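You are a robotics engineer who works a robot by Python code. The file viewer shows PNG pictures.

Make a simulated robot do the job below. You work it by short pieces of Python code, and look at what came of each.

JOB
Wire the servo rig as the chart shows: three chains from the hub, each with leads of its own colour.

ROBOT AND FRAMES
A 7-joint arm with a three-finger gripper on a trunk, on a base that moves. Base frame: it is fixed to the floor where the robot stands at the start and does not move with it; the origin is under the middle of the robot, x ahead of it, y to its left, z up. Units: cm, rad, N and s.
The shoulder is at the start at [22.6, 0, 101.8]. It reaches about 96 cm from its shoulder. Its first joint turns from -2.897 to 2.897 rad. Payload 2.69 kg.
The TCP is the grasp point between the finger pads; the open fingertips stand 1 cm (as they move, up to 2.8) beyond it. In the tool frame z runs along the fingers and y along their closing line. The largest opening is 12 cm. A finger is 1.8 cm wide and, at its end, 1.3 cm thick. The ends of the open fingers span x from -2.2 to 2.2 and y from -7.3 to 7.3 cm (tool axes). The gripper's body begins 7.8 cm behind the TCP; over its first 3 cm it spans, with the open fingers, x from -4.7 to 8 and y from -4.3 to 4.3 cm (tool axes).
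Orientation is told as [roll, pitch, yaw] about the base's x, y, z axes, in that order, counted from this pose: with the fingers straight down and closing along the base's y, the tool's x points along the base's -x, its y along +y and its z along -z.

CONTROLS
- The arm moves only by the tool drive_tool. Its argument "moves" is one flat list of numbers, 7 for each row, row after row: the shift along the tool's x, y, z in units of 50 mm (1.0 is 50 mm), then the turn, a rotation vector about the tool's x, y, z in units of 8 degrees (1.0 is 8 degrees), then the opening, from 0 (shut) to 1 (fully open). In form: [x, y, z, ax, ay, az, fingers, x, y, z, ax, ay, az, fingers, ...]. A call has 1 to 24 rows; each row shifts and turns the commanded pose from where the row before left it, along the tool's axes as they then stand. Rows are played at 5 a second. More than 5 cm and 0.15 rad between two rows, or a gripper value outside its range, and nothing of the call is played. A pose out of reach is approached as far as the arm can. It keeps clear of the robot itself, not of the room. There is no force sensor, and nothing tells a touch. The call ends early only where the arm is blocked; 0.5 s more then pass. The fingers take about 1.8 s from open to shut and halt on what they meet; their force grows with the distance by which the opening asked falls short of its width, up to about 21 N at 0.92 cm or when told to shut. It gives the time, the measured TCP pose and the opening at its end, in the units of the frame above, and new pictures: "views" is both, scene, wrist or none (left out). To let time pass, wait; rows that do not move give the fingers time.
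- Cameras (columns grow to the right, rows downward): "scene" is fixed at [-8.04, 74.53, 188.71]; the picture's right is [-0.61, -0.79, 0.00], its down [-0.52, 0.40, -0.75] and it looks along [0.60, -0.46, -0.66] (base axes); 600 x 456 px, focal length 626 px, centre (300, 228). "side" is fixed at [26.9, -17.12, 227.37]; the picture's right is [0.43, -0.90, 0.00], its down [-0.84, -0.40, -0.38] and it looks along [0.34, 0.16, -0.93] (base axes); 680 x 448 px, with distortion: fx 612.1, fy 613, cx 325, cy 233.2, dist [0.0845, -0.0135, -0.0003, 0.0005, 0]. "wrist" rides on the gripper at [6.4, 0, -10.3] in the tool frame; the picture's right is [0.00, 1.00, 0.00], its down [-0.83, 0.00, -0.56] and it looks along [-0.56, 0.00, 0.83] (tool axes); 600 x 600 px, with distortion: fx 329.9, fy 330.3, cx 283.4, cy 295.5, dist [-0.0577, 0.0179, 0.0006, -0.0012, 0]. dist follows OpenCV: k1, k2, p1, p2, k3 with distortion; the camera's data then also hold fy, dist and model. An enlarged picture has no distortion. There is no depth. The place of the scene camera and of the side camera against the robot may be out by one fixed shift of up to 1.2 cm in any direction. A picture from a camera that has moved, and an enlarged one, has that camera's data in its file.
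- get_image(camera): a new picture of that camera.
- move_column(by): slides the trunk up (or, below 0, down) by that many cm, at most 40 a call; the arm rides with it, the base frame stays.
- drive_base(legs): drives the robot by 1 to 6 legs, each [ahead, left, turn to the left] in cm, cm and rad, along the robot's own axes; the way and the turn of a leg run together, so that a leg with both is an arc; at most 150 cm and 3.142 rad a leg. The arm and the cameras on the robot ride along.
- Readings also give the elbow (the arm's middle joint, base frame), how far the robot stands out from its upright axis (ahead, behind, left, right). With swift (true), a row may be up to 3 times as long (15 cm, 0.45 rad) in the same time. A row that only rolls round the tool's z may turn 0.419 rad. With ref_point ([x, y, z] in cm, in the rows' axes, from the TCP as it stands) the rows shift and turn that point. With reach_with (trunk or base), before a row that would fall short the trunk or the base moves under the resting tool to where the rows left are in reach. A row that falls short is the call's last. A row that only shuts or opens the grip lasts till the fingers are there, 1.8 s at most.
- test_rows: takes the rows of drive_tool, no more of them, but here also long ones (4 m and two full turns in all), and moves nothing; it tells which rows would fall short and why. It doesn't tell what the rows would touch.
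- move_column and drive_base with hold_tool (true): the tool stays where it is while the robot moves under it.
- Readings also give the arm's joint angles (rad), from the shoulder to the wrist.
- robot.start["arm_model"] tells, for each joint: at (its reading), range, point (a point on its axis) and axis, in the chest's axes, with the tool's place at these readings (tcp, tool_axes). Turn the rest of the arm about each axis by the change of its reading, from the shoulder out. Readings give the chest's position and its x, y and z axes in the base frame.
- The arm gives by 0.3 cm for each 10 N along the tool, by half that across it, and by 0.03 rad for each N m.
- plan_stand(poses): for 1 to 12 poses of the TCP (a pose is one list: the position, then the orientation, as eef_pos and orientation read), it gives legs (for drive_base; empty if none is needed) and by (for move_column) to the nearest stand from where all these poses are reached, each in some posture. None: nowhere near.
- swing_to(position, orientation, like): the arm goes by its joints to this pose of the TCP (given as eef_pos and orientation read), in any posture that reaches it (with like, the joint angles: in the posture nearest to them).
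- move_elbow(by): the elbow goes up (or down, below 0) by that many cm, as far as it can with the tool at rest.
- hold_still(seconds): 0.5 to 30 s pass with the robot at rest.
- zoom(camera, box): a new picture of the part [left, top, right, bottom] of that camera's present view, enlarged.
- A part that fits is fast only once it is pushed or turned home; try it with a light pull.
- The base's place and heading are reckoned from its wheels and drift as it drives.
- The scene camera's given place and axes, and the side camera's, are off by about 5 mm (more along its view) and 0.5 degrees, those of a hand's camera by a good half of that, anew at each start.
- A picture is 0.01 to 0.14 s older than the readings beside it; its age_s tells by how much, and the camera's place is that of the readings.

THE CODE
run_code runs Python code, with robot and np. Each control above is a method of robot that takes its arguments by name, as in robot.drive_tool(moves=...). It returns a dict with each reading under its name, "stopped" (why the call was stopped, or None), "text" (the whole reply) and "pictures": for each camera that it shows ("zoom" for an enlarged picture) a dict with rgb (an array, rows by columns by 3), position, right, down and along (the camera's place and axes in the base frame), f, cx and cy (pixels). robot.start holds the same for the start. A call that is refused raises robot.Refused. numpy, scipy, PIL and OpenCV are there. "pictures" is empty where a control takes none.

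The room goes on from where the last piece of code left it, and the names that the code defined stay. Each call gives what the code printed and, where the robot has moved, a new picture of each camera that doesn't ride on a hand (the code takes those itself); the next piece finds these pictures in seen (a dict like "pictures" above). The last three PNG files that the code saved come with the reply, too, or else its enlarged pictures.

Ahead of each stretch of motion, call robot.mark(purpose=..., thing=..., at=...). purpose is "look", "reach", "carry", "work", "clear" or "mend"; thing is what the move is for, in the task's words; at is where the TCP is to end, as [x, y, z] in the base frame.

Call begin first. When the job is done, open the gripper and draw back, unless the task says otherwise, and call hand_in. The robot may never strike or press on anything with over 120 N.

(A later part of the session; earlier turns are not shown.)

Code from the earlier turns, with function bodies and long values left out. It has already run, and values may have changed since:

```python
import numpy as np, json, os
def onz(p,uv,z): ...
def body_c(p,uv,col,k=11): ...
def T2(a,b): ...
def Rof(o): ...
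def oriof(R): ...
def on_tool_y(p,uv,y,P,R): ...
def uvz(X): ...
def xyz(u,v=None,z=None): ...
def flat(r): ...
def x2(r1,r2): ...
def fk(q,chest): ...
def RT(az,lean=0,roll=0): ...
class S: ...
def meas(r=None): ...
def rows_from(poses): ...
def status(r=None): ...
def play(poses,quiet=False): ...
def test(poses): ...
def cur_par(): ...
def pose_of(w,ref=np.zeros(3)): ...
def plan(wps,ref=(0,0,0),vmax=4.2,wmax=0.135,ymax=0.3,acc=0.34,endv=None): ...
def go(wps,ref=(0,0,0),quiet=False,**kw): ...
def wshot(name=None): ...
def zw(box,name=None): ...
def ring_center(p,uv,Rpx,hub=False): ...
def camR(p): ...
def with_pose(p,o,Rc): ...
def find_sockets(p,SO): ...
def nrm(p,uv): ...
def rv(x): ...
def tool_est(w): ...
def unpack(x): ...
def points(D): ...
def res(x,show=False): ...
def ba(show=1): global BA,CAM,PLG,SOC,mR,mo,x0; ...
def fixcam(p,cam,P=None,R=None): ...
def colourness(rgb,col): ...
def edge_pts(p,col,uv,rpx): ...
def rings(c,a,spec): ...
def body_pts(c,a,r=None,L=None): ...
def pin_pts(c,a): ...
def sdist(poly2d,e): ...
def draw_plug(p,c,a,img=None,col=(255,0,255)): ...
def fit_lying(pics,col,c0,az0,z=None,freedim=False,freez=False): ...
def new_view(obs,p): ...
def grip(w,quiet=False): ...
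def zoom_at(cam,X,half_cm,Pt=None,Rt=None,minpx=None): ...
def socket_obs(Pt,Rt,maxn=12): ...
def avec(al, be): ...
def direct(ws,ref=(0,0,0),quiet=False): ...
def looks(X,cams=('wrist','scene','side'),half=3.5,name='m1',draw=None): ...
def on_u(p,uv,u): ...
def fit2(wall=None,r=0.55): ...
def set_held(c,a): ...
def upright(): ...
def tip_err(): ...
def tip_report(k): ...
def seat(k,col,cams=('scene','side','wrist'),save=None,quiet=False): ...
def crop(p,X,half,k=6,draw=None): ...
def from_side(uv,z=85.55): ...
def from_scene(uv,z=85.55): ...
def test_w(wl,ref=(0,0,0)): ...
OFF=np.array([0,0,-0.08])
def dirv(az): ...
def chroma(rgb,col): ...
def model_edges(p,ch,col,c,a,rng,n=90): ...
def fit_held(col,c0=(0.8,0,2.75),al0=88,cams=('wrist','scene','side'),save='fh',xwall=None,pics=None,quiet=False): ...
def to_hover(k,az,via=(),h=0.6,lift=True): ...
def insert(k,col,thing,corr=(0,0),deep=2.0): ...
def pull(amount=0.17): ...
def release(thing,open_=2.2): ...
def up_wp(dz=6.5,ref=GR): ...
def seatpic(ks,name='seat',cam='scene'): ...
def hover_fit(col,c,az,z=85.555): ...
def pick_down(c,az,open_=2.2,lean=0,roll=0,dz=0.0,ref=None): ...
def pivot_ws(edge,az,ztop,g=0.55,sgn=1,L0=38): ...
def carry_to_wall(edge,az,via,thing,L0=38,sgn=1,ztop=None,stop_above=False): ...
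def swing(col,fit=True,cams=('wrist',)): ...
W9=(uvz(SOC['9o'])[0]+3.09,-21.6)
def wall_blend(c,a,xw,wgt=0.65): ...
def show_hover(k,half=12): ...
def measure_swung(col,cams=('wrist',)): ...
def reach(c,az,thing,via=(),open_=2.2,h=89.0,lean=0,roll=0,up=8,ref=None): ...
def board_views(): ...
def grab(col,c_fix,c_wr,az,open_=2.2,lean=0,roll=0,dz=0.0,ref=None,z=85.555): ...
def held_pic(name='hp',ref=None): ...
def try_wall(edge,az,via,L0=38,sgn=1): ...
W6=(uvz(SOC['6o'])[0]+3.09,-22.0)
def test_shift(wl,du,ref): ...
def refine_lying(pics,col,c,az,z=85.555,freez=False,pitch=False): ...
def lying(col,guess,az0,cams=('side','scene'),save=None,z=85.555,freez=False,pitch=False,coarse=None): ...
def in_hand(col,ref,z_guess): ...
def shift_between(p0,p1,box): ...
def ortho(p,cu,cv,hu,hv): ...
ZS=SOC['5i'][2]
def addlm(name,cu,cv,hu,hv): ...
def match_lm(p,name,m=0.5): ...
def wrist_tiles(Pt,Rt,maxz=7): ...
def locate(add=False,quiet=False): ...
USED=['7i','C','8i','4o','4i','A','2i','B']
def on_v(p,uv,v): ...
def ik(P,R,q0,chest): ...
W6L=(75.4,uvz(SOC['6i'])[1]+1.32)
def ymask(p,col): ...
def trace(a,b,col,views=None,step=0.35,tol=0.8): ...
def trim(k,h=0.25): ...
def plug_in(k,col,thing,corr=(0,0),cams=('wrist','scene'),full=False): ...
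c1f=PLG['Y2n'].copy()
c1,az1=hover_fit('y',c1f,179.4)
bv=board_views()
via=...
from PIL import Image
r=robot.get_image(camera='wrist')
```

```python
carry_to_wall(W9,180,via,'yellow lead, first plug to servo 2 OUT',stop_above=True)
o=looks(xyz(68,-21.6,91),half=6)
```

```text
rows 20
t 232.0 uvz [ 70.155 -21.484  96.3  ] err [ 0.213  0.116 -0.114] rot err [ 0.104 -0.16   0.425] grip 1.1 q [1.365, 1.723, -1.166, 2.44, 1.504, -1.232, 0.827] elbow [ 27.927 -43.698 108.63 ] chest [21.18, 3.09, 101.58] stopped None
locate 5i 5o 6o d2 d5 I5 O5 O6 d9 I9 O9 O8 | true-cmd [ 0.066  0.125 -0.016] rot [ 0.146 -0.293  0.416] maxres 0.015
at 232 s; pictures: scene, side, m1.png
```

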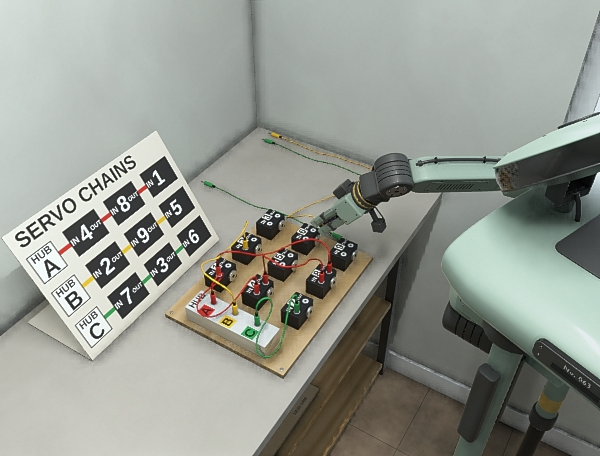

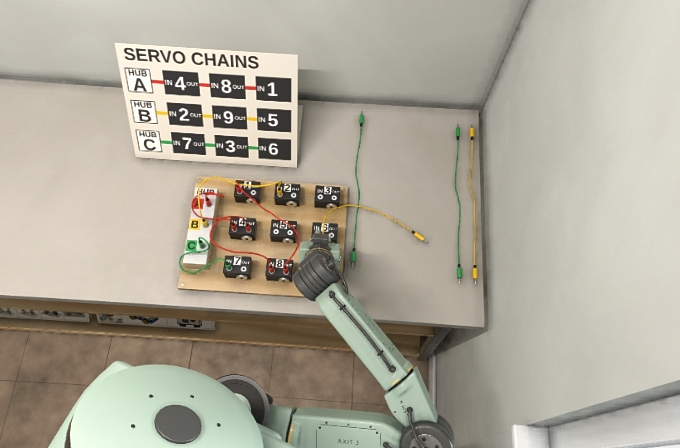

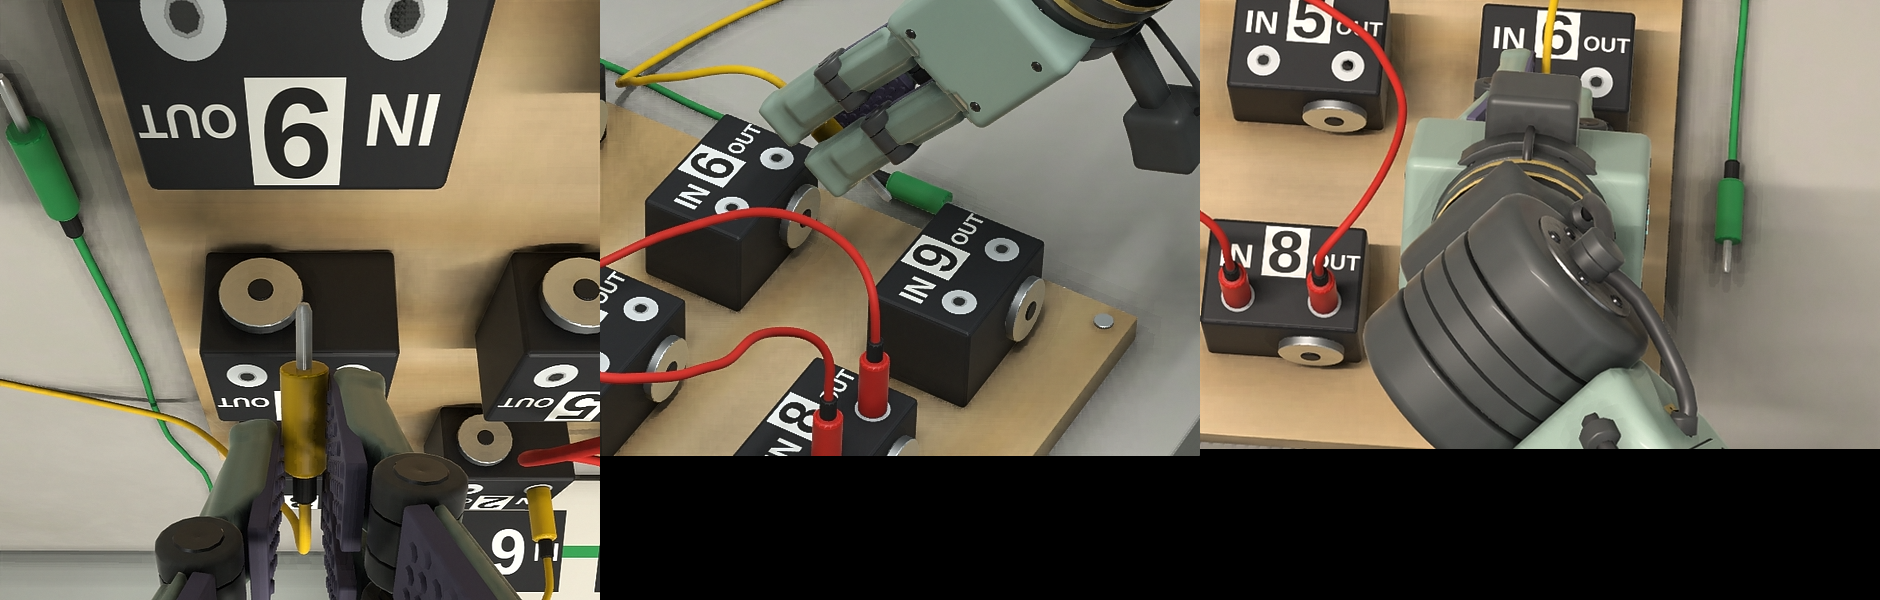

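```python
swing('y',fit=False);measure_swung('y')
board_views()
trace('8o','1i','r');trace('B','2i','y')
o=looks(S.Pt+S.Rt@S.c,cams=('scene','side'),half=22)
```

```text
t 235.2 uvz [ 68.832 -21.608  94.61 ] err [ 0.072  0.054 -0.016] rot err [-0.229 -0.344  0.138] grip 1.1 q [1.065, 1.906, -1.318, 2.032, 1.983, -1.627, 0.66] elbow [ 38.073 -41.057 114.4  ] chest [21.28, 3.27, 101.72] stopped None
locate 9i 9o I9 O9 d8 O8 3i 3o 1o 5i d5 I5 d3 I3 O3 d1 O1 O4 | true-cmd [ 0.041 -0.028  0.019] rot [-0.298 -0.399  0.106] maxres 0.017
pin by wall [0.928 0.062 5.039]
held c [0.714 0.002 2.965] alpha,beta [87.2  0.5] tip [0.844 0.026 5.662] n [51] med 0.026
mono x 0.814 wall x 0.948 -> c [0.786 0.001 2.787] tip [0.916 0.026 5.484]
8o 1i len 33.7 (64.5,-13.2,94.0) (65.7,-14.4,95.6) (67.8,-15.5,95.7) (70.0,-16.0,95.1) (72.2,-15.7,94.2) (74.1,-14.4,93.5) (75.7,-12.8,92.6) (76.9,-10.8,92.3) (78.1,-8.7,92.7) (78.9,-6.7,93.6) (79.9,-4.9,94.8) (81.0,-3.2,96.1) (82.2,-1.4,97.1) (84.0,-0.4,96.2) (84.6,0.1,94.0)
B 2i len 30.1 (75.0,7.0,94.0) (75.4,7.3,96.0) (76.8,7.5,97.5) (78.7,7.8,98.4) (80.8,7.8,98.9) (82.7,6.9,98.6) (83.9,5.3,98.1) (84.4,3.4,97.1) (84.0,1.5,96.3) (83.5,-0.6,96.4) (83.4,-2.7,96.6) (83.4,-4.8,96.6) (83.8,-6.9,96.1) (84.6,-8.7,95.4) (84.5,-10.1,94.0)
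at 235 s; pictures: scene, side, fh.png, m1.png
```

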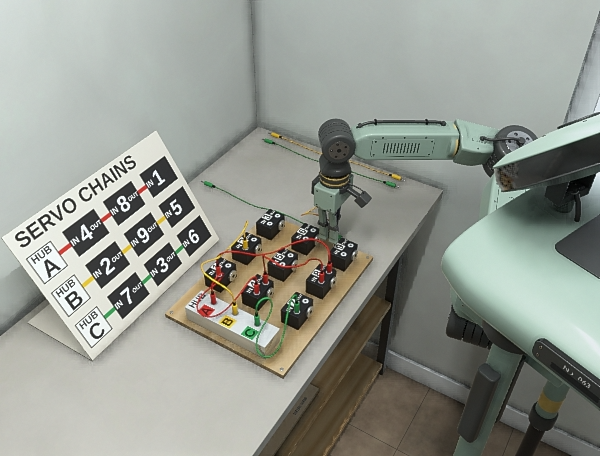

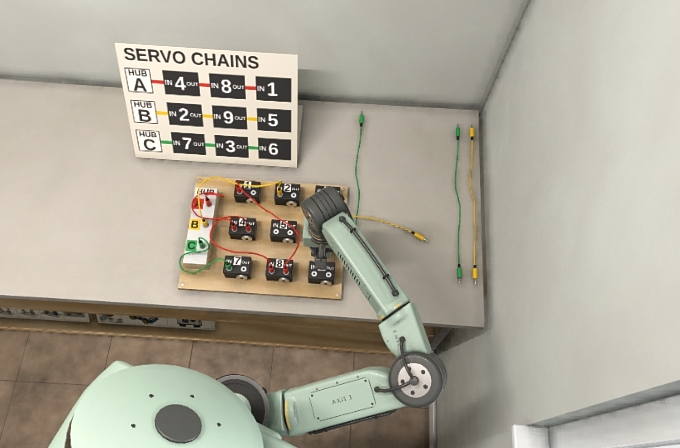

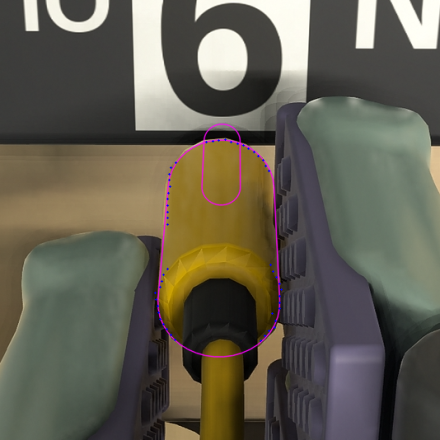

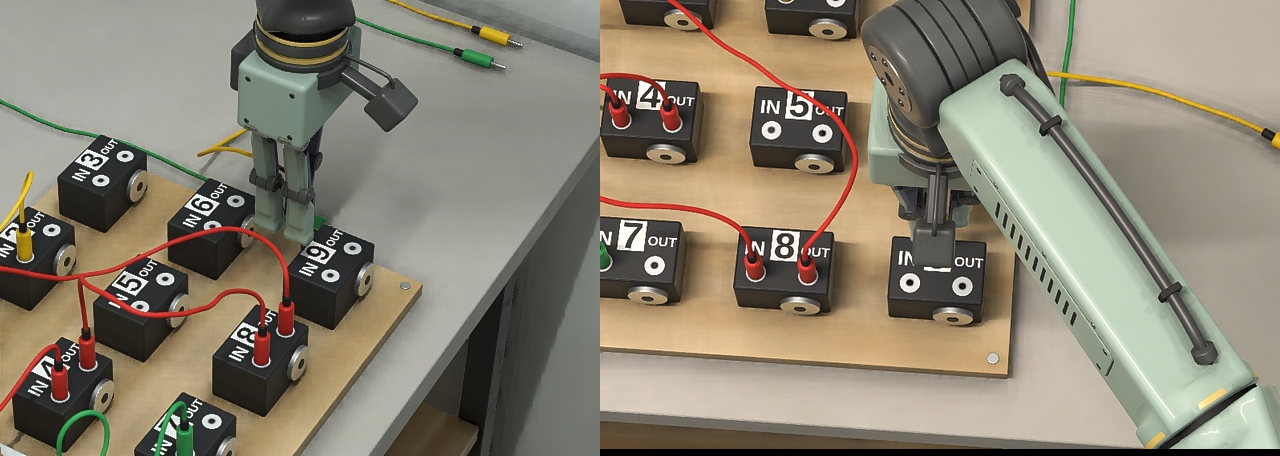

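```python
robot.mark(purpose='carry',thing='yellow lead, first plug to servo 2 OUT',at=list(SOC['2o']+[0,0,6]))
to_hover('2o',115,via=[(76,-19.5,ZS+2.6,150)],h=0.5)
c,a=fit_held('y',S.c,88,cams=('wrist','scene'));set_held(c,a);tip_report('2o');show_hover('2o')
```

```text
rows 11
t 237.9 uvz [ 84.869 -14.129  96.38 ] err [ 0.    -0.161  0.083] rot err [-0.417 -0.226  0.034] grip 1.1 q [0.517, 1.934, -1.485, 1.499, 1.887, -1.693, 1.782] elbow [ 54.095 -31.89  115.   ] chest [21.17, 3.16, 101.7] stopped None
locate I2 5i 6i 6o O5 d6 I6 O6 | true-cmd [ 0.031 -0.039  0.167] rot [-0.124 -0.103 -0.015] maxres 0.013
tip - socket [ 0.045 -0.043  0.745] axis [-0.005  0.003 -1.   ]
held c [ 0.831 -0.017  2.675] alpha,beta [88.7 -0.3] tip [ 0.894 -0.029  5.374] n [66, 80] med 0.019
tip - socket [ 0.004 -0.081  0.856] axis [-0.007 -0.025 -1.   ]
at 238 s; pictures: scene, side, fh.png, m1.png
```

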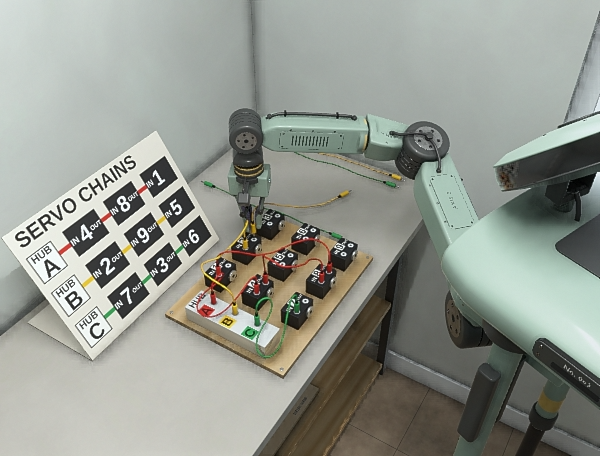

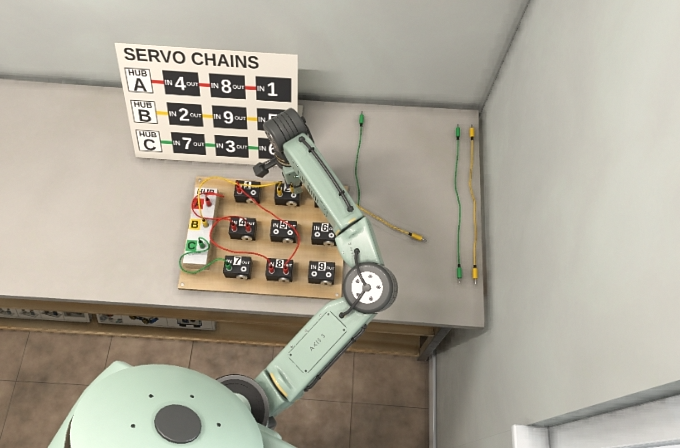

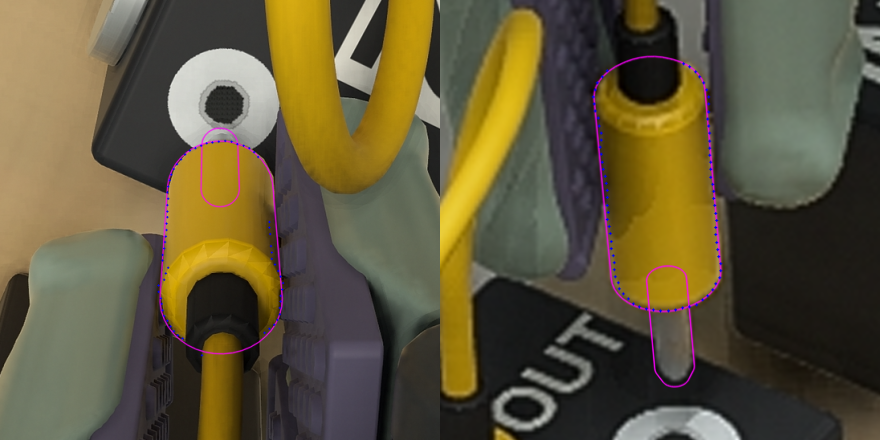

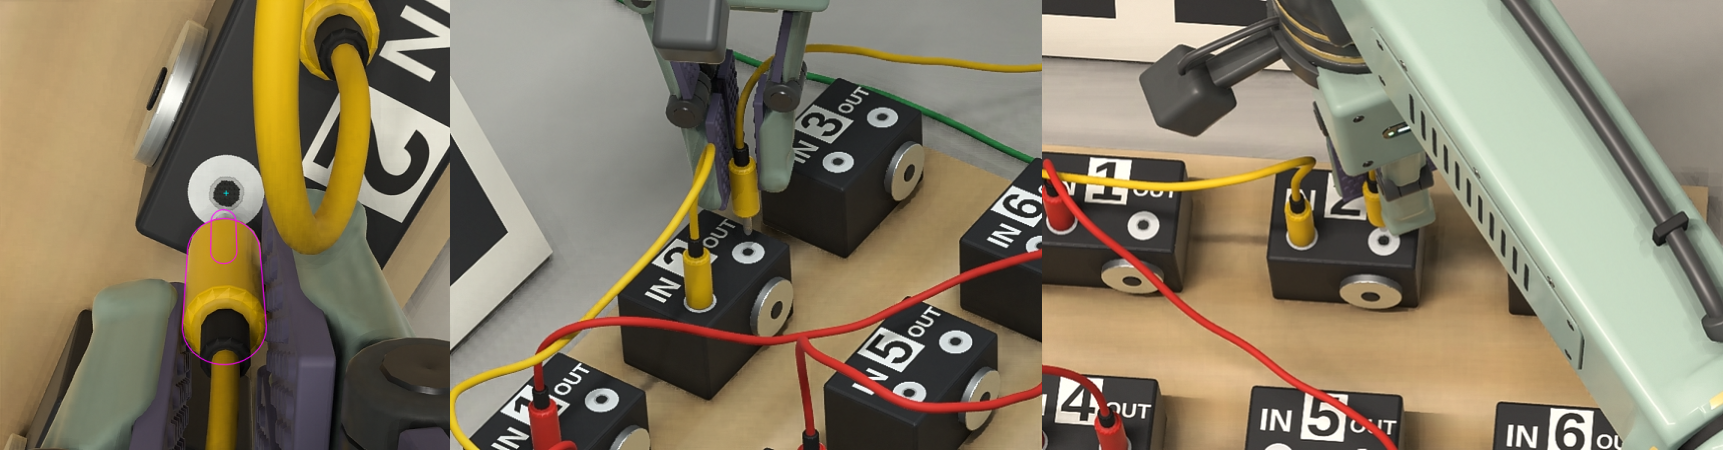

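```python
ok=plug_in('2o','y','yellow lead, first plug into servo 2 OUT');print(ok)
if ok: USED.append('2o')
c,az=lying('y',from_side((418,238)),235,cams=('side','scene'),save='ly');print(uvz(c),az)
```

```text
locate I2 6i 6o O3 O5 d6 I6 O6 | true-cmd [-0.007 -0.052  0.662] rot [-0.332 -0.071  0.331] maxres 0.01
tip - socket [-0.015 -0.001 -1.504] axis [ 0.003  0.002 -1.   ]
held c [ 0.913 -0.012  2.422] alpha,beta [89.4  0.5] tip [0.943 0.011 5.122] n [67, 80] med 0.021
lag 0.5 shoulder over socket [-0.032  0.07   0.147]
pull: hand rose -0.008 lag -0.18
True
plug [ 77.569 -44.552  85.555] az 249.8 pitch 0.0 n [90, 83] med 0.019
[ 77.569 -44.552  85.555] 249.78646534163047
at 240 s; pictures: scene, side, fh.png, ly.png
```

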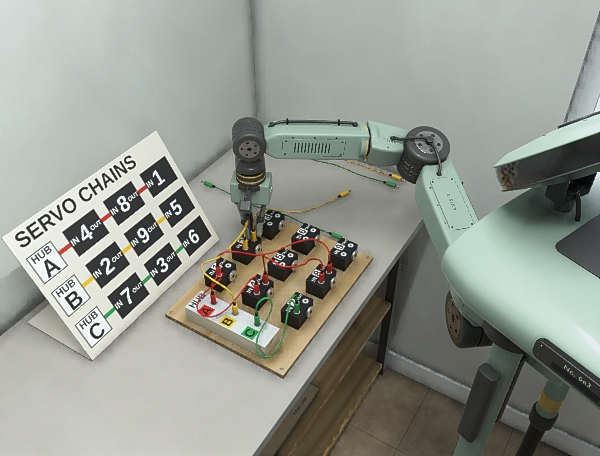

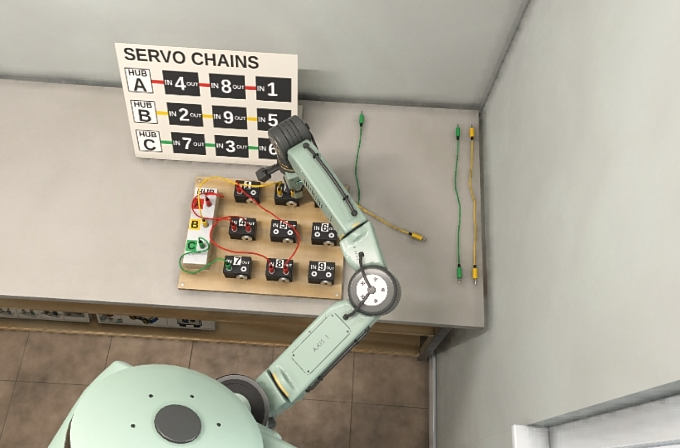

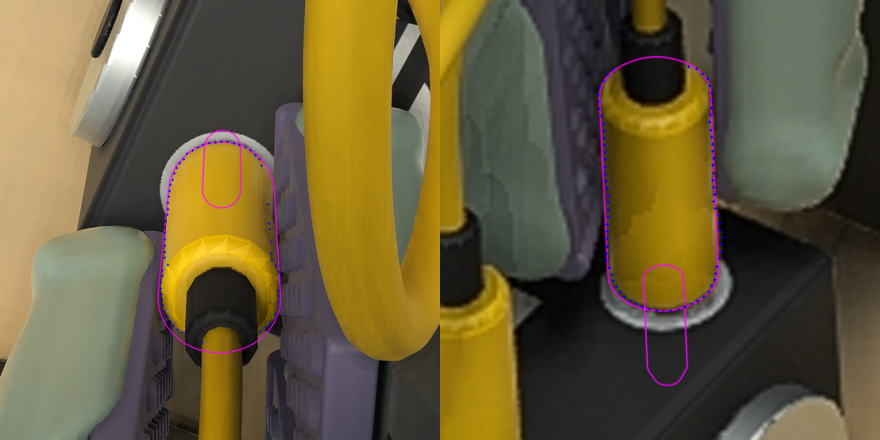

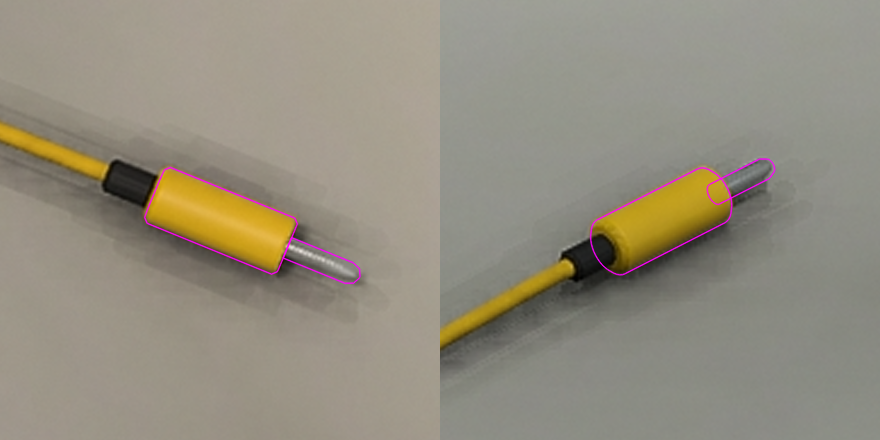

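```python
release('yellow lead, first plug in servo 2 OUT')
c_fix,az=lying('y',c,az,cams=('side','scene'))
reach(c_fix,az,'yellow lead, second plug (for servo 9 IN)',via=[(82.5,-23,104,155),(79,-38,99,220)],up=8)
c_fix2,az2=lying('y',c_fix,az,cams=('scene',))
c,az=hover_fit('y',c_fix,az)
seatpic(['2i','2o'])
```

```text
plug [ 77.578 -44.554  85.555] az 250.1 pitch 0.0 n [90, 83] med 0.019
rows 20
t 245.1 uvz [ 77.979 -43.472  91.03 ] err [ 0.032  0.066 -0.14 ] rot err [ 0.172 -0.401  0.015] grip 2.15 q [0.955, 1.721, -1.415, 1.346, 1.691, -1.749, -1.176] elbow [ 42.115 -41.969 107.55 ] chest [21.06, 3.28, 101.54] stopped None
plug [ 77.599 -44.592  85.555] az 250.5 pitch 0.0 n [62] med 0.006
locate 9o | true-cmd [-0.074 -0.023 -0.019] rot [-0.016 -0.009 -0.064] maxres 0.0
plug [ 77.574 -44.552  85.555] az 250.0 pitch 0.0 n [85] med 0.004
wrist - fixed [-0.004  0.001  0.   ] -0.1
at 245 s; pictures: scene, side, hv.png, seat.png
```

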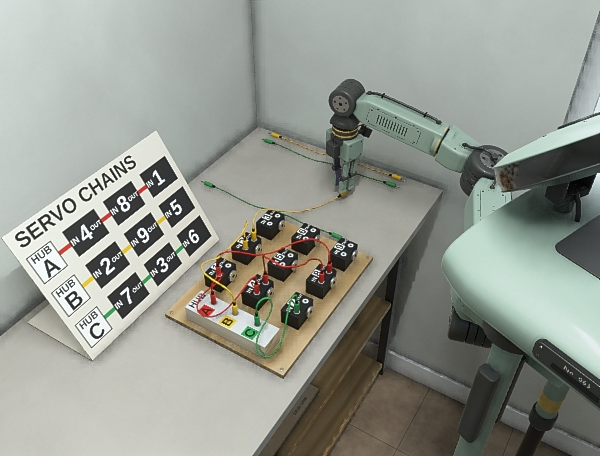

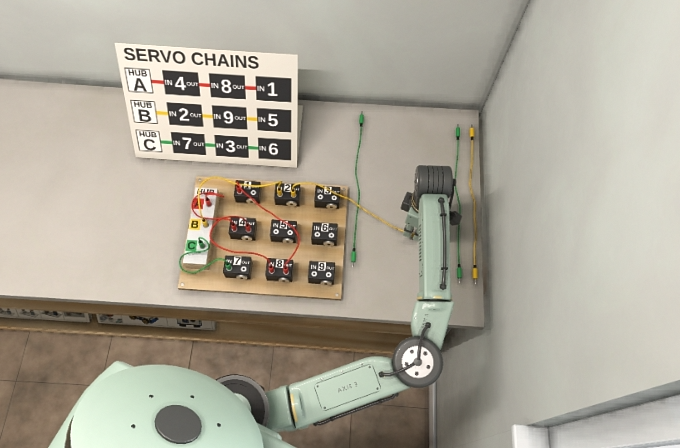

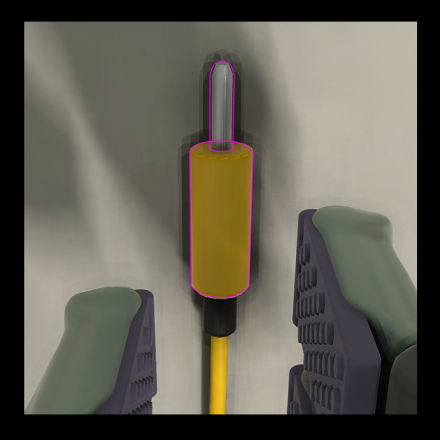

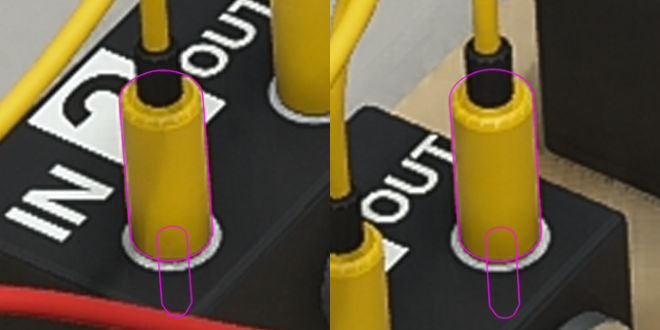

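```python
grab('y',c_fix,c,az)
via=[(75,-39,97,235,12),(71.5,-29,99,200,28)]
print(try_wall(W9,180,via))
```

```text
plug - grip point [-0.02  -0.107 -0.243] az 250.2 ez -0.16
t 247.0 uvz [ 78.014 -43.465  87.74 ] err [ 0.055  0.168 -0.105] rot err [ 0.23  -0.286  0.224] grip 1.06 q [0.963, 1.686, -1.456, 1.374, 1.667, -1.702, -1.166] elbow [ 41.894 -42.099 106.3  ] chest [21.16, 3.18, 101.58] stopped None
(14, 'every row is in reach')
at 247 s; pictures: scene, side, hv.png, hp.png
```

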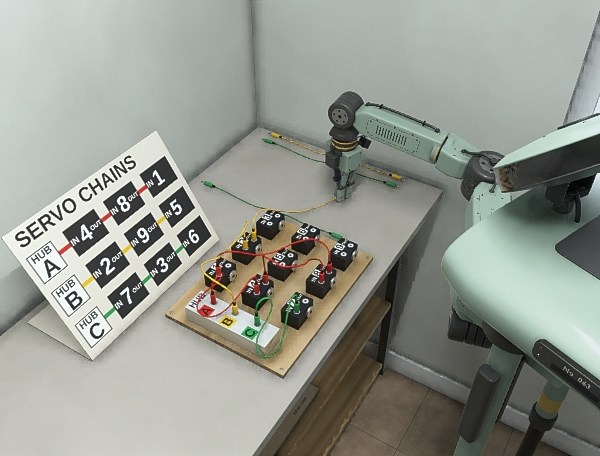

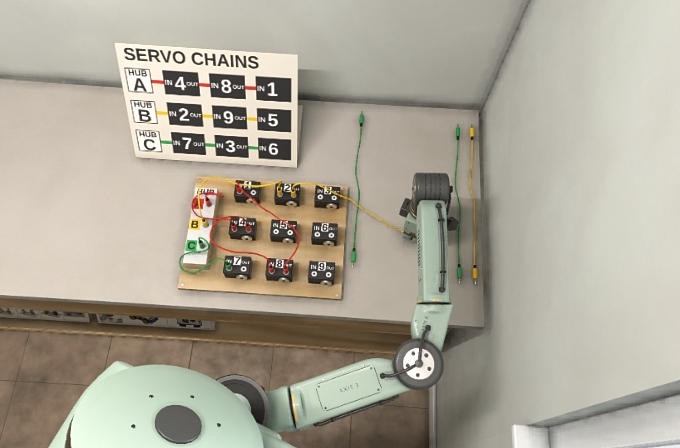

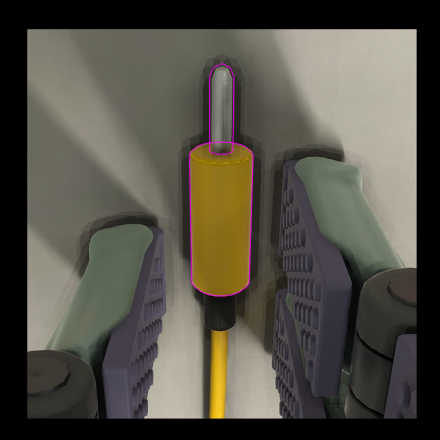

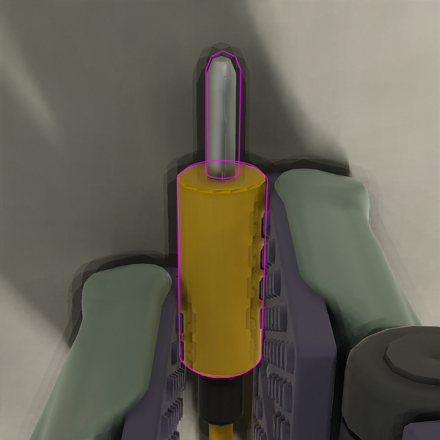

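```python
via=[(75,-40,97,238,16),(71.5,-30,100,205,34)]
carry_to_wall(W9,180,via,'yellow lead, second plug to servo 9 IN',stop_above=True)
o=looks(xyz(75,-20,94),half=16)
```

```text
rows 13
t 250.0 uvz [ 70.02  -21.529  96.45 ] err [0.078 0.071 0.036] rot err [ 0.113 -0.446  0.289] grip 1.12 q [1.415, 1.833, -1.192, 2.44, 1.553, -1.114, 0.824] elbow [ 26.145 -42.648 112.22 ] chest [21.17, 3.18, 101.62] stopped None
locate 5i 5o 6o d5 I5 O5 O6 d9 I9 O9 O8 | true-cmd [-0.046  0.141  0.103] rot [ 0.082 -0.463  0.159] maxres 0.009
at 250 s; pictures: scene, side, m1.png
```

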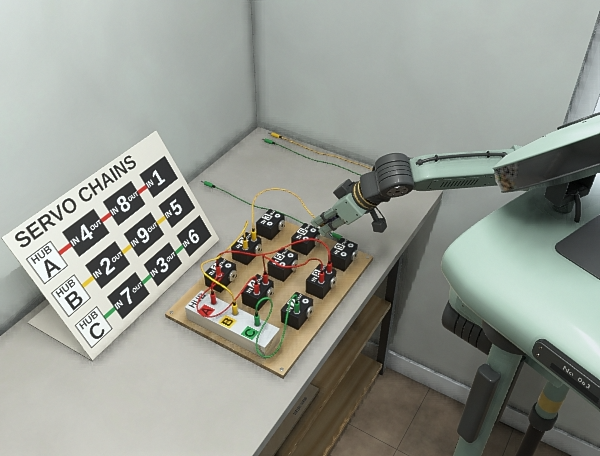

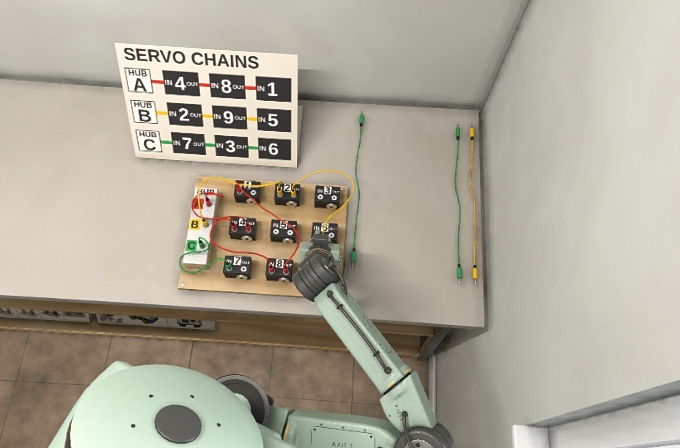

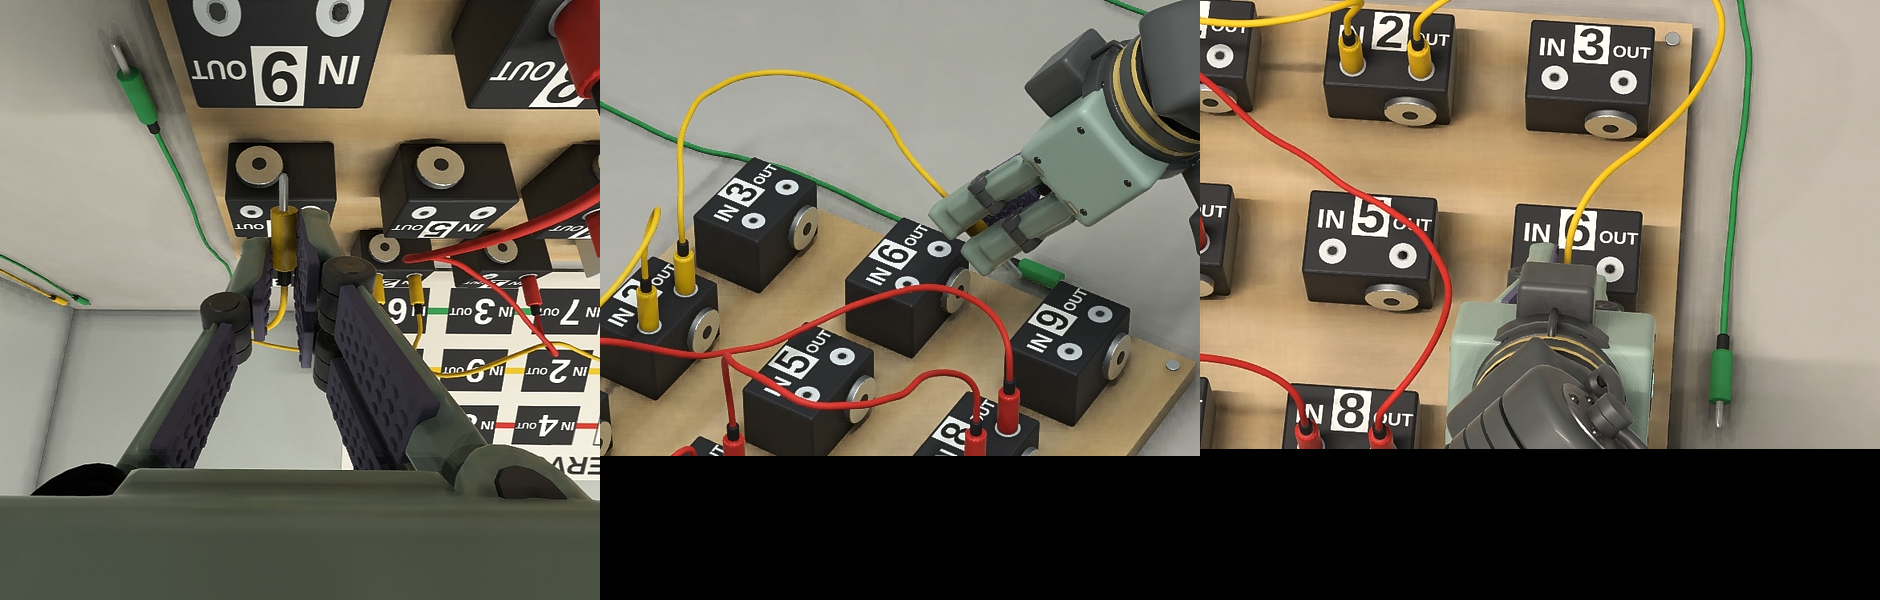

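```python
swing('y',fit=False);measure_swung('y')
board_views()
q=trace('2o',uvz(S.Pt+S.Rt@(S.c-S.a*2.2)),'y')
o=looks(xyz(75,-20,96),cams=('scene','side'),half=22)
```

```text
t 252.8 uvz [ 68.939 -21.638  94.63 ] err [0.126 0.032 0.065] rot err [ 0.001 -0.344  0.311] grip 1.08 q [1.056, 1.906, -1.316, 2.028, 1.979, -1.634, 0.668] elbow [ 38.574 -41.26  114.32 ] chest [21.32, 3.15, 101.69] stopped None
locate 9i 9o d9 I9 O9 d8 O8 3i 3o 1o 5i d5 I5 d3 I3 O3 d1 O1 O4 | true-cmd [0.151 0.077 0.164] rot [ 0.018 -0.401  0.25 ] maxres 0.013
pin by wall [ 1.092 -0.01   5.122]
held c [0.757 0.    2.758] alpha,beta [83.7  0.1] tip [1.056 0.006 5.442] n [50] med 0.017
mono x 1.02 wall x 1.112 -> c [ 0.801 -0.     2.652] tip [1.099 0.005 5.335]
2o [ 68.41  -21.595  94.26 ] len 22.9 (84.5,-13.4,93.8) (84.8,-13.8,95.3) (85.3,-15.0,96.3) (85.6,-16.4,97.1) (86.0,-17.9,97.5) (86.0,-19.5,98.0) (86.0,-21.1,98.0) (85.5,-22.6,98.4) (84.7,-23.9,98.9) (83.6,-25.0,99.4) (82.5,-26.2,99.7) (81.1,-27.0,99.7) (79.5,-27.1,100.0) (77.9,-26.8,100.1) (76.4,-26.2,100.4)
at 253 s; pictures: scene, side, fh.png, m1.png
```

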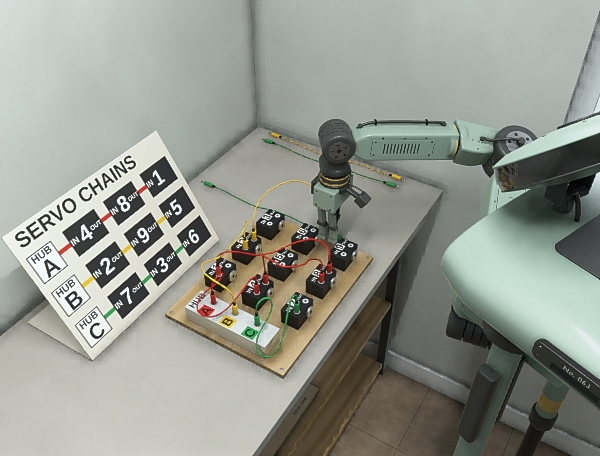

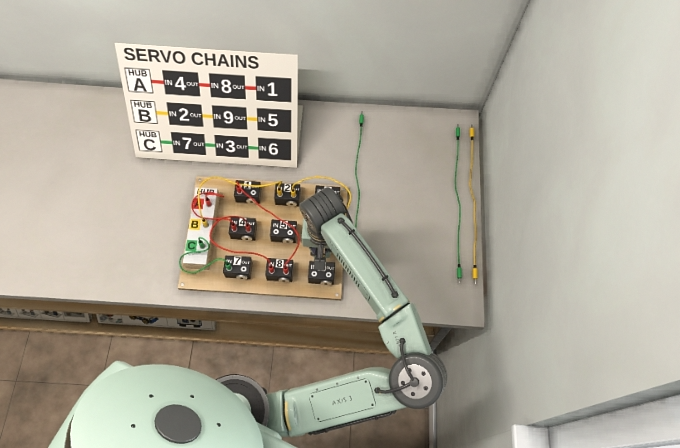

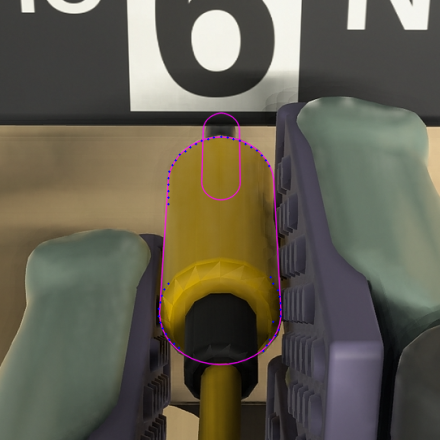

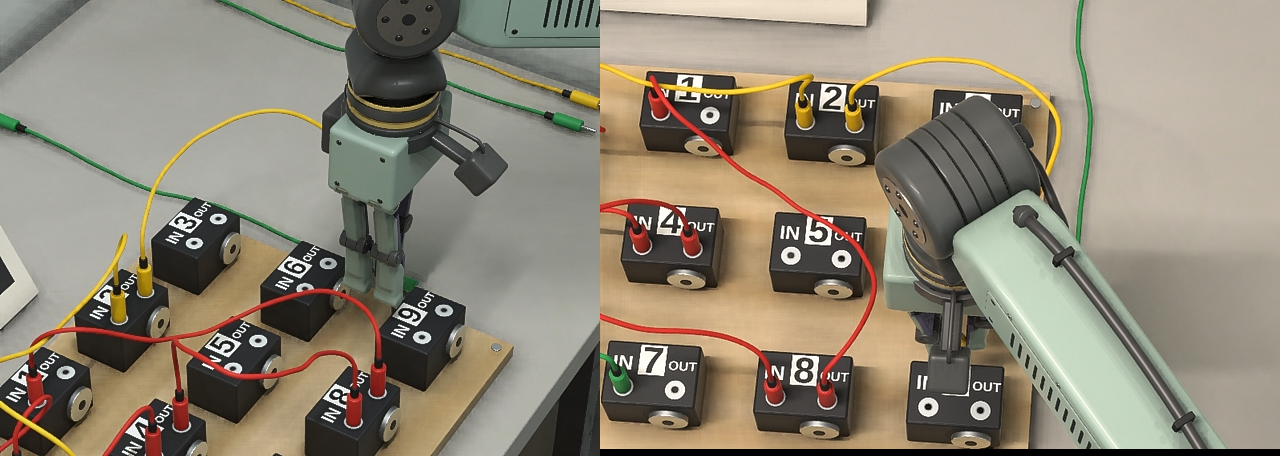

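```python
robot.mark(purpose='carry',thing='yellow lead, second plug to servo 9 IN',at=list(SOC['9i']+[0,0,6]))
to_hover('9i',240,via=[(65.5,-20.8,ZS+2.0,205)],h=0.5)
c,a=fit_held('y',S.c,84,cams=('wrist','scene'));show_hover('9i')
board_views()
q=trace('2o',uvz(S.Pt+S.Rt@(S.c-S.a*2.2)),'y')
```

```text
rows 11
t 255.4 uvz [ 64.812 -19.331  96.15 ] err [ 0.038  0.168 -0.05 ] rot err [-0.019 -0.363  0.447] grip 1.08 q [1.124, 1.751, -1.138, 2.162, 2.0, -1.709, -0.276] elbow [ 36.113 -42.949 109.38 ] chest [21.28, 3.12, 101.71] stopped None
locate 9o d9 O9 3i 6i 6o d6 I6 O6 O4 I3 | true-cmd [0.018 0.123 0.113] rot [ 0.067 -0.326  0.31 ] maxres 0.014
tip - socket [0.033 0.149 0.69 ] axis [-0.    -0.001 -1.   ]
held c [0.733 0.001 2.797] alpha,beta [85.1  0.2] tip [0.966 0.01  5.487] n [51, 3] med 0.031
2o [ 64.542 -19.814  95.79 ] len 19.5 (84.4,-13.3,94.0) (84.9,-13.9,95.1) (85.1,-14.8,96.2) (85.1,-15.9,97.1) (85.1,-17.2,97.5) (85.1,-18.5,97.6) (85.0,-19.9,97.3) (84.3,-21.1,97.5) (83.4,-22.1,97.6) (82.2,-22.9,97.8) (81.0,-23.5,98.0) (79.7,-24.0,98.0) (78.3,-24.2,98.2) (77.0,-24.0,98.6) (75.9,-23.6,99.3)
at 255 s; pictures: scene, side, fh.png, m1.png
```

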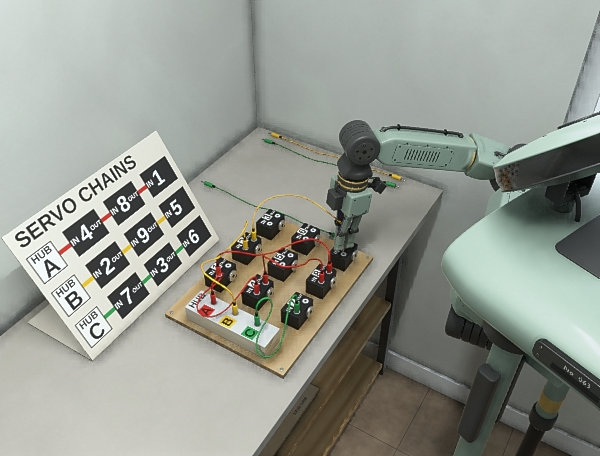

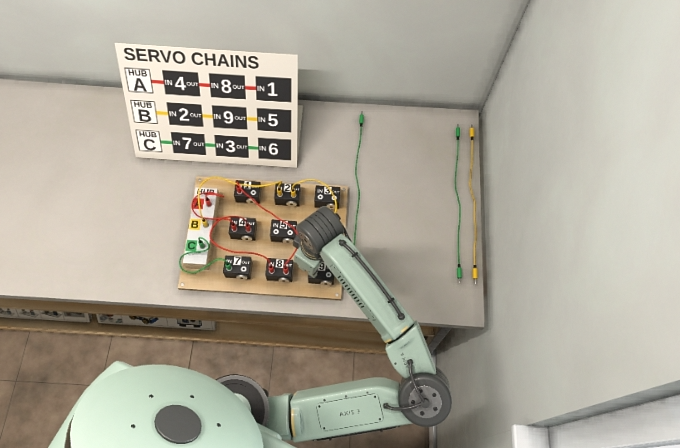

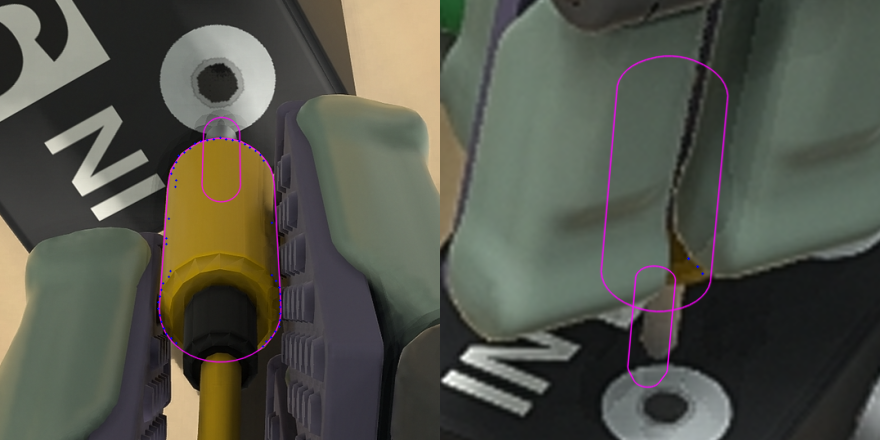

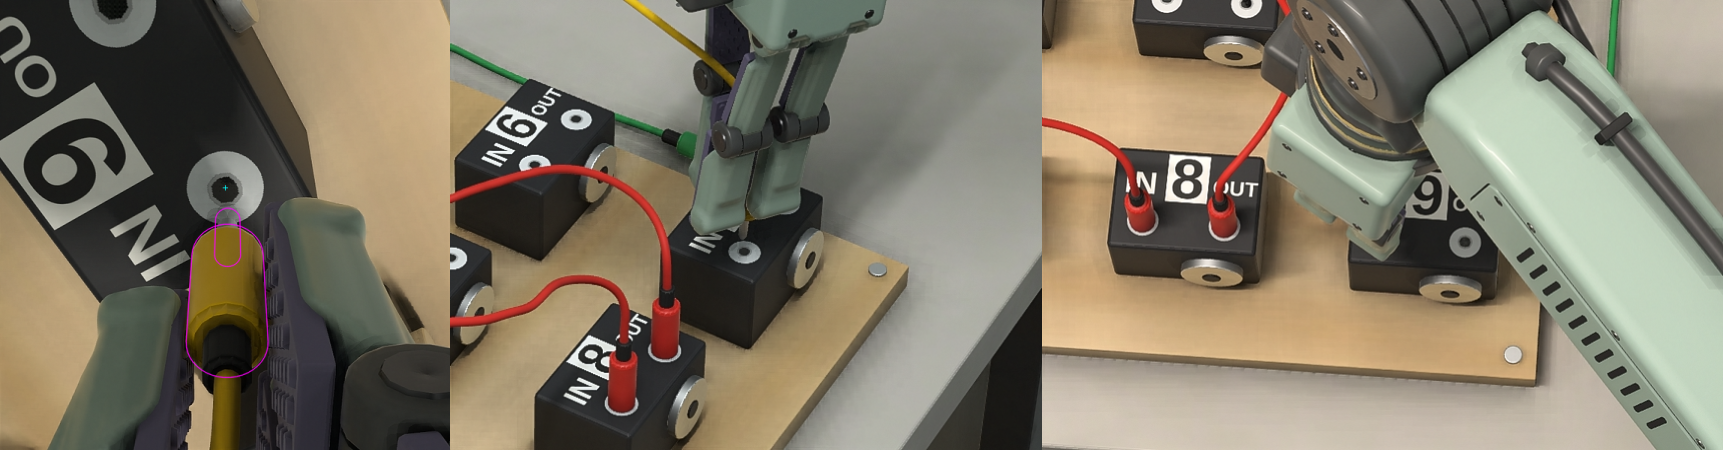

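```python
lean,roll=upright();print(lean,roll,S.par)
for w in ([64.5,-19,97.5,195,lean,32,0],[64,-19,98,190,10,38,0],[63,-19,99,200,15,38,0]):
    print(w,test_w([[64.5,-19.9,94,230,lean,5,0],w],S.tip))
```

```text
6.0134265148044665 0.08131541970181604 [ 64.774 -19.499  96.2   240.      5.939   0.123   0.   ]
[64.5, -19, 97.5, 195, np.float64(6.0134265148044665), 32, 0] ('every row is in reach', [0, 1])
[64, -19, 98, 190, 10, 38, 0] ('every row is in reach', [0, 1])
[63, -19, 99, 200, 15, 38, 0] ('every row is in reach', [0, 1])
at 255 s; pictures: scene, side
```

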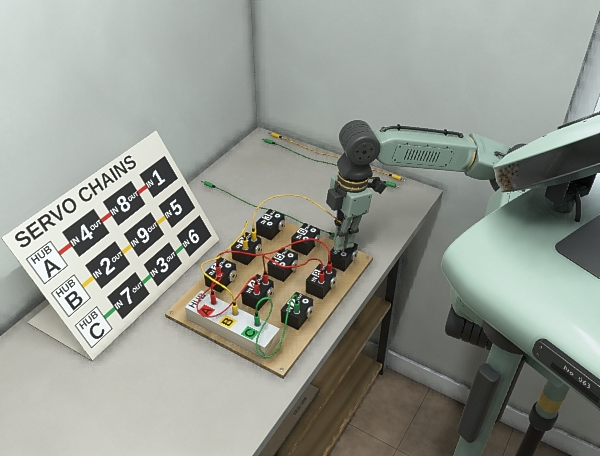

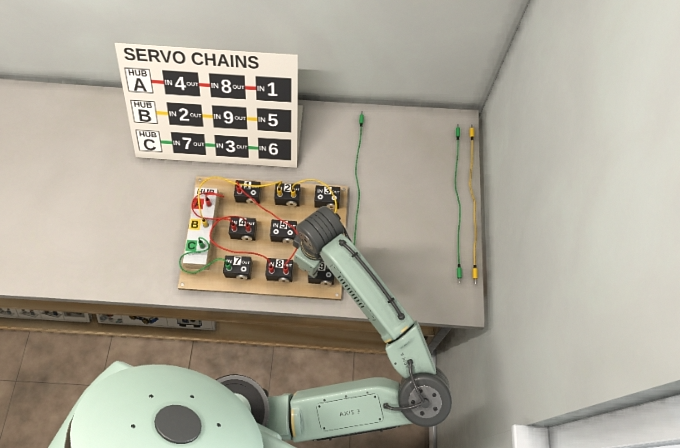

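```python
wps=[[64.4,-19.6,94,236,lean,3,0],[63.2,-15,100.5,225,lean,14,0],[62,-6.5,104,215,lean,25,0]]
print(test_w(wps,S.tip))
robot.mark(purpose='work',thing='yellow lead: lay its slack clear of the sockets of servos 3 and 6',at=list(pose_of(np.array(wps[-1],float),S.tip)[0]))
go(wps,S.tip);locate()
board_views()
q=trace('2o',uvz(S.Pt+S.Rt@(S.c-S.a*2.2)),'y')
o=looks(xyz(75,-12,100),cams=('scene','side'),half=24)
```

```text
('every row is in reach', [0, 1, 2])
rows 8
t 257.5 uvz [ 61.082  -4.245 109.04 ] err [-0.044  0.076  0.125] rot err [ 0.007 -0.167  0.442] grip 1.08 q [0.726, 2.166, -0.834, 2.222, 2.075, -1.894, 0.698] elbow [ 45.573 -32.317 123.36 ] chest [21.27, 3.11, 101.66] stopped None
locate 7o d7 O7 5i 6i 6o 9i 9o O6 d9 I9 O9 5o d5 I5 O5 LC | true-cmd [-0.058  0.067  0.216] rot [-0.045 -0.21   0.329] maxres 0.012
2o [ 60.782  -4.725 108.658] len 28.7 (84.6,-13.4,93.8) (84.0,-13.1,95.7) (82.5,-13.1,97.2) (81.0,-12.7,98.4) (79.4,-12.0,99.5) (77.8,-11.2,100.6) (76.3,-10.3,101.5) (74.7,-9.5,102.6) (73.3,-8.8,103.8) (71.8,-8.1,105.0) (70.3,-7.1,106.1) (68.8,-6.2,107.2) (67.3,-5.4,108.3) (65.8,-4.7,109.4) (63.9,-4.4,109.8)
at 259 s; pictures: scene, side, m1.png
```

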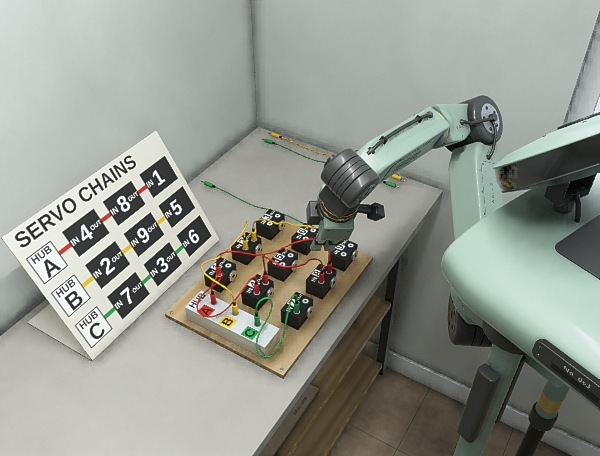

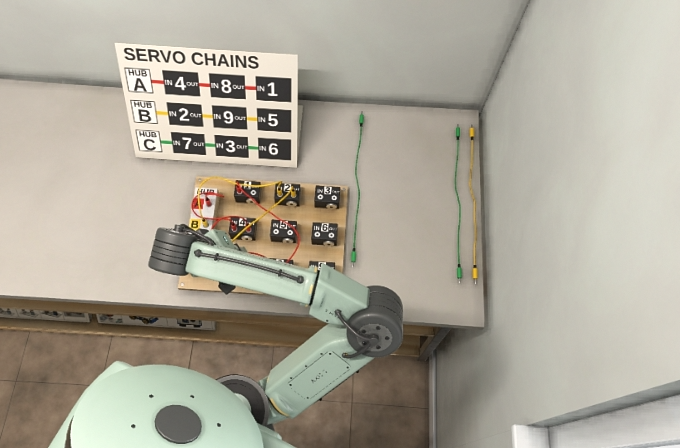

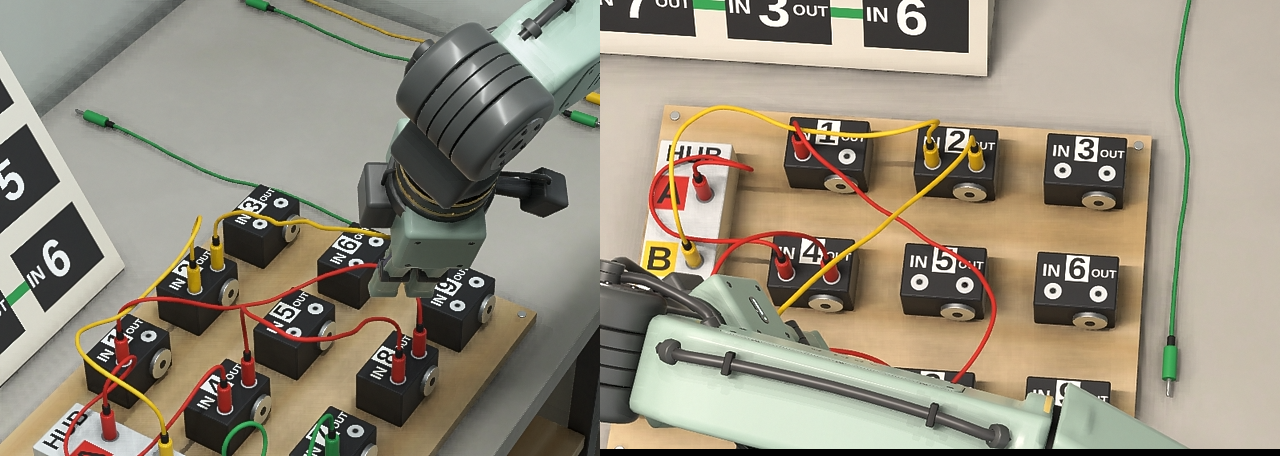

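```python
robot.mark(purpose='carry',thing='yellow lead, second plug to servo 9 IN',at=list(SOC['9i']+[0,0,6]))
s=uvz(SOC['9i'])-OFF-[0.02,0.08,0]
go([[63.2,-15,101,213,lean,25,0],[64.4,-20.3,95,210,lean,13,0],[s[0],s[1],s[2]+0.55,210,lean,0.1,0]],S.tip);locate();tip_report('9i')
c,a=fit_held('y',S.c,84,cams=('wrist',));show_hover('9i')
board_views()
q=trace('2o',uvz(S.Pt+S.Rt@(S.c-S.a*2.2)),'y')
```

```text
rows 8
t 261.6 uvz [ 64.687 -19.712  96.28 ] err [-0.262  0.068  0.029] rot err [ 0.142 -0.346  0.127] grip 1.08 q [1.15, 1.77, -1.131, 2.199, 1.967, -1.686, 0.248] elbow [ 35.054 -42.97  110.11 ] chest [21.23, 3.25, 101.58] stopped None
locate 9o d9 O9 5o 3o 6o O3 d6 O6 d5 7o d7 I7 O7 d3 d1 | true-cmd [-0.301  0.022  0.068] rot [ 0.116 -0.398  0.069] maxres 0.012
tip - socket [-0.284 -0.048  0.694] axis [ 0.002 -0.001 -1.   ]
held c [ 0.559 -0.013  3.205] alpha,beta [83.1  0.7] tip [0.881 0.019 5.886] n [56] med 0.024
2o [ 64.216 -20.015  95.794] no trace
at 262 s; pictures: scene, side, fh.png, m1.png
```

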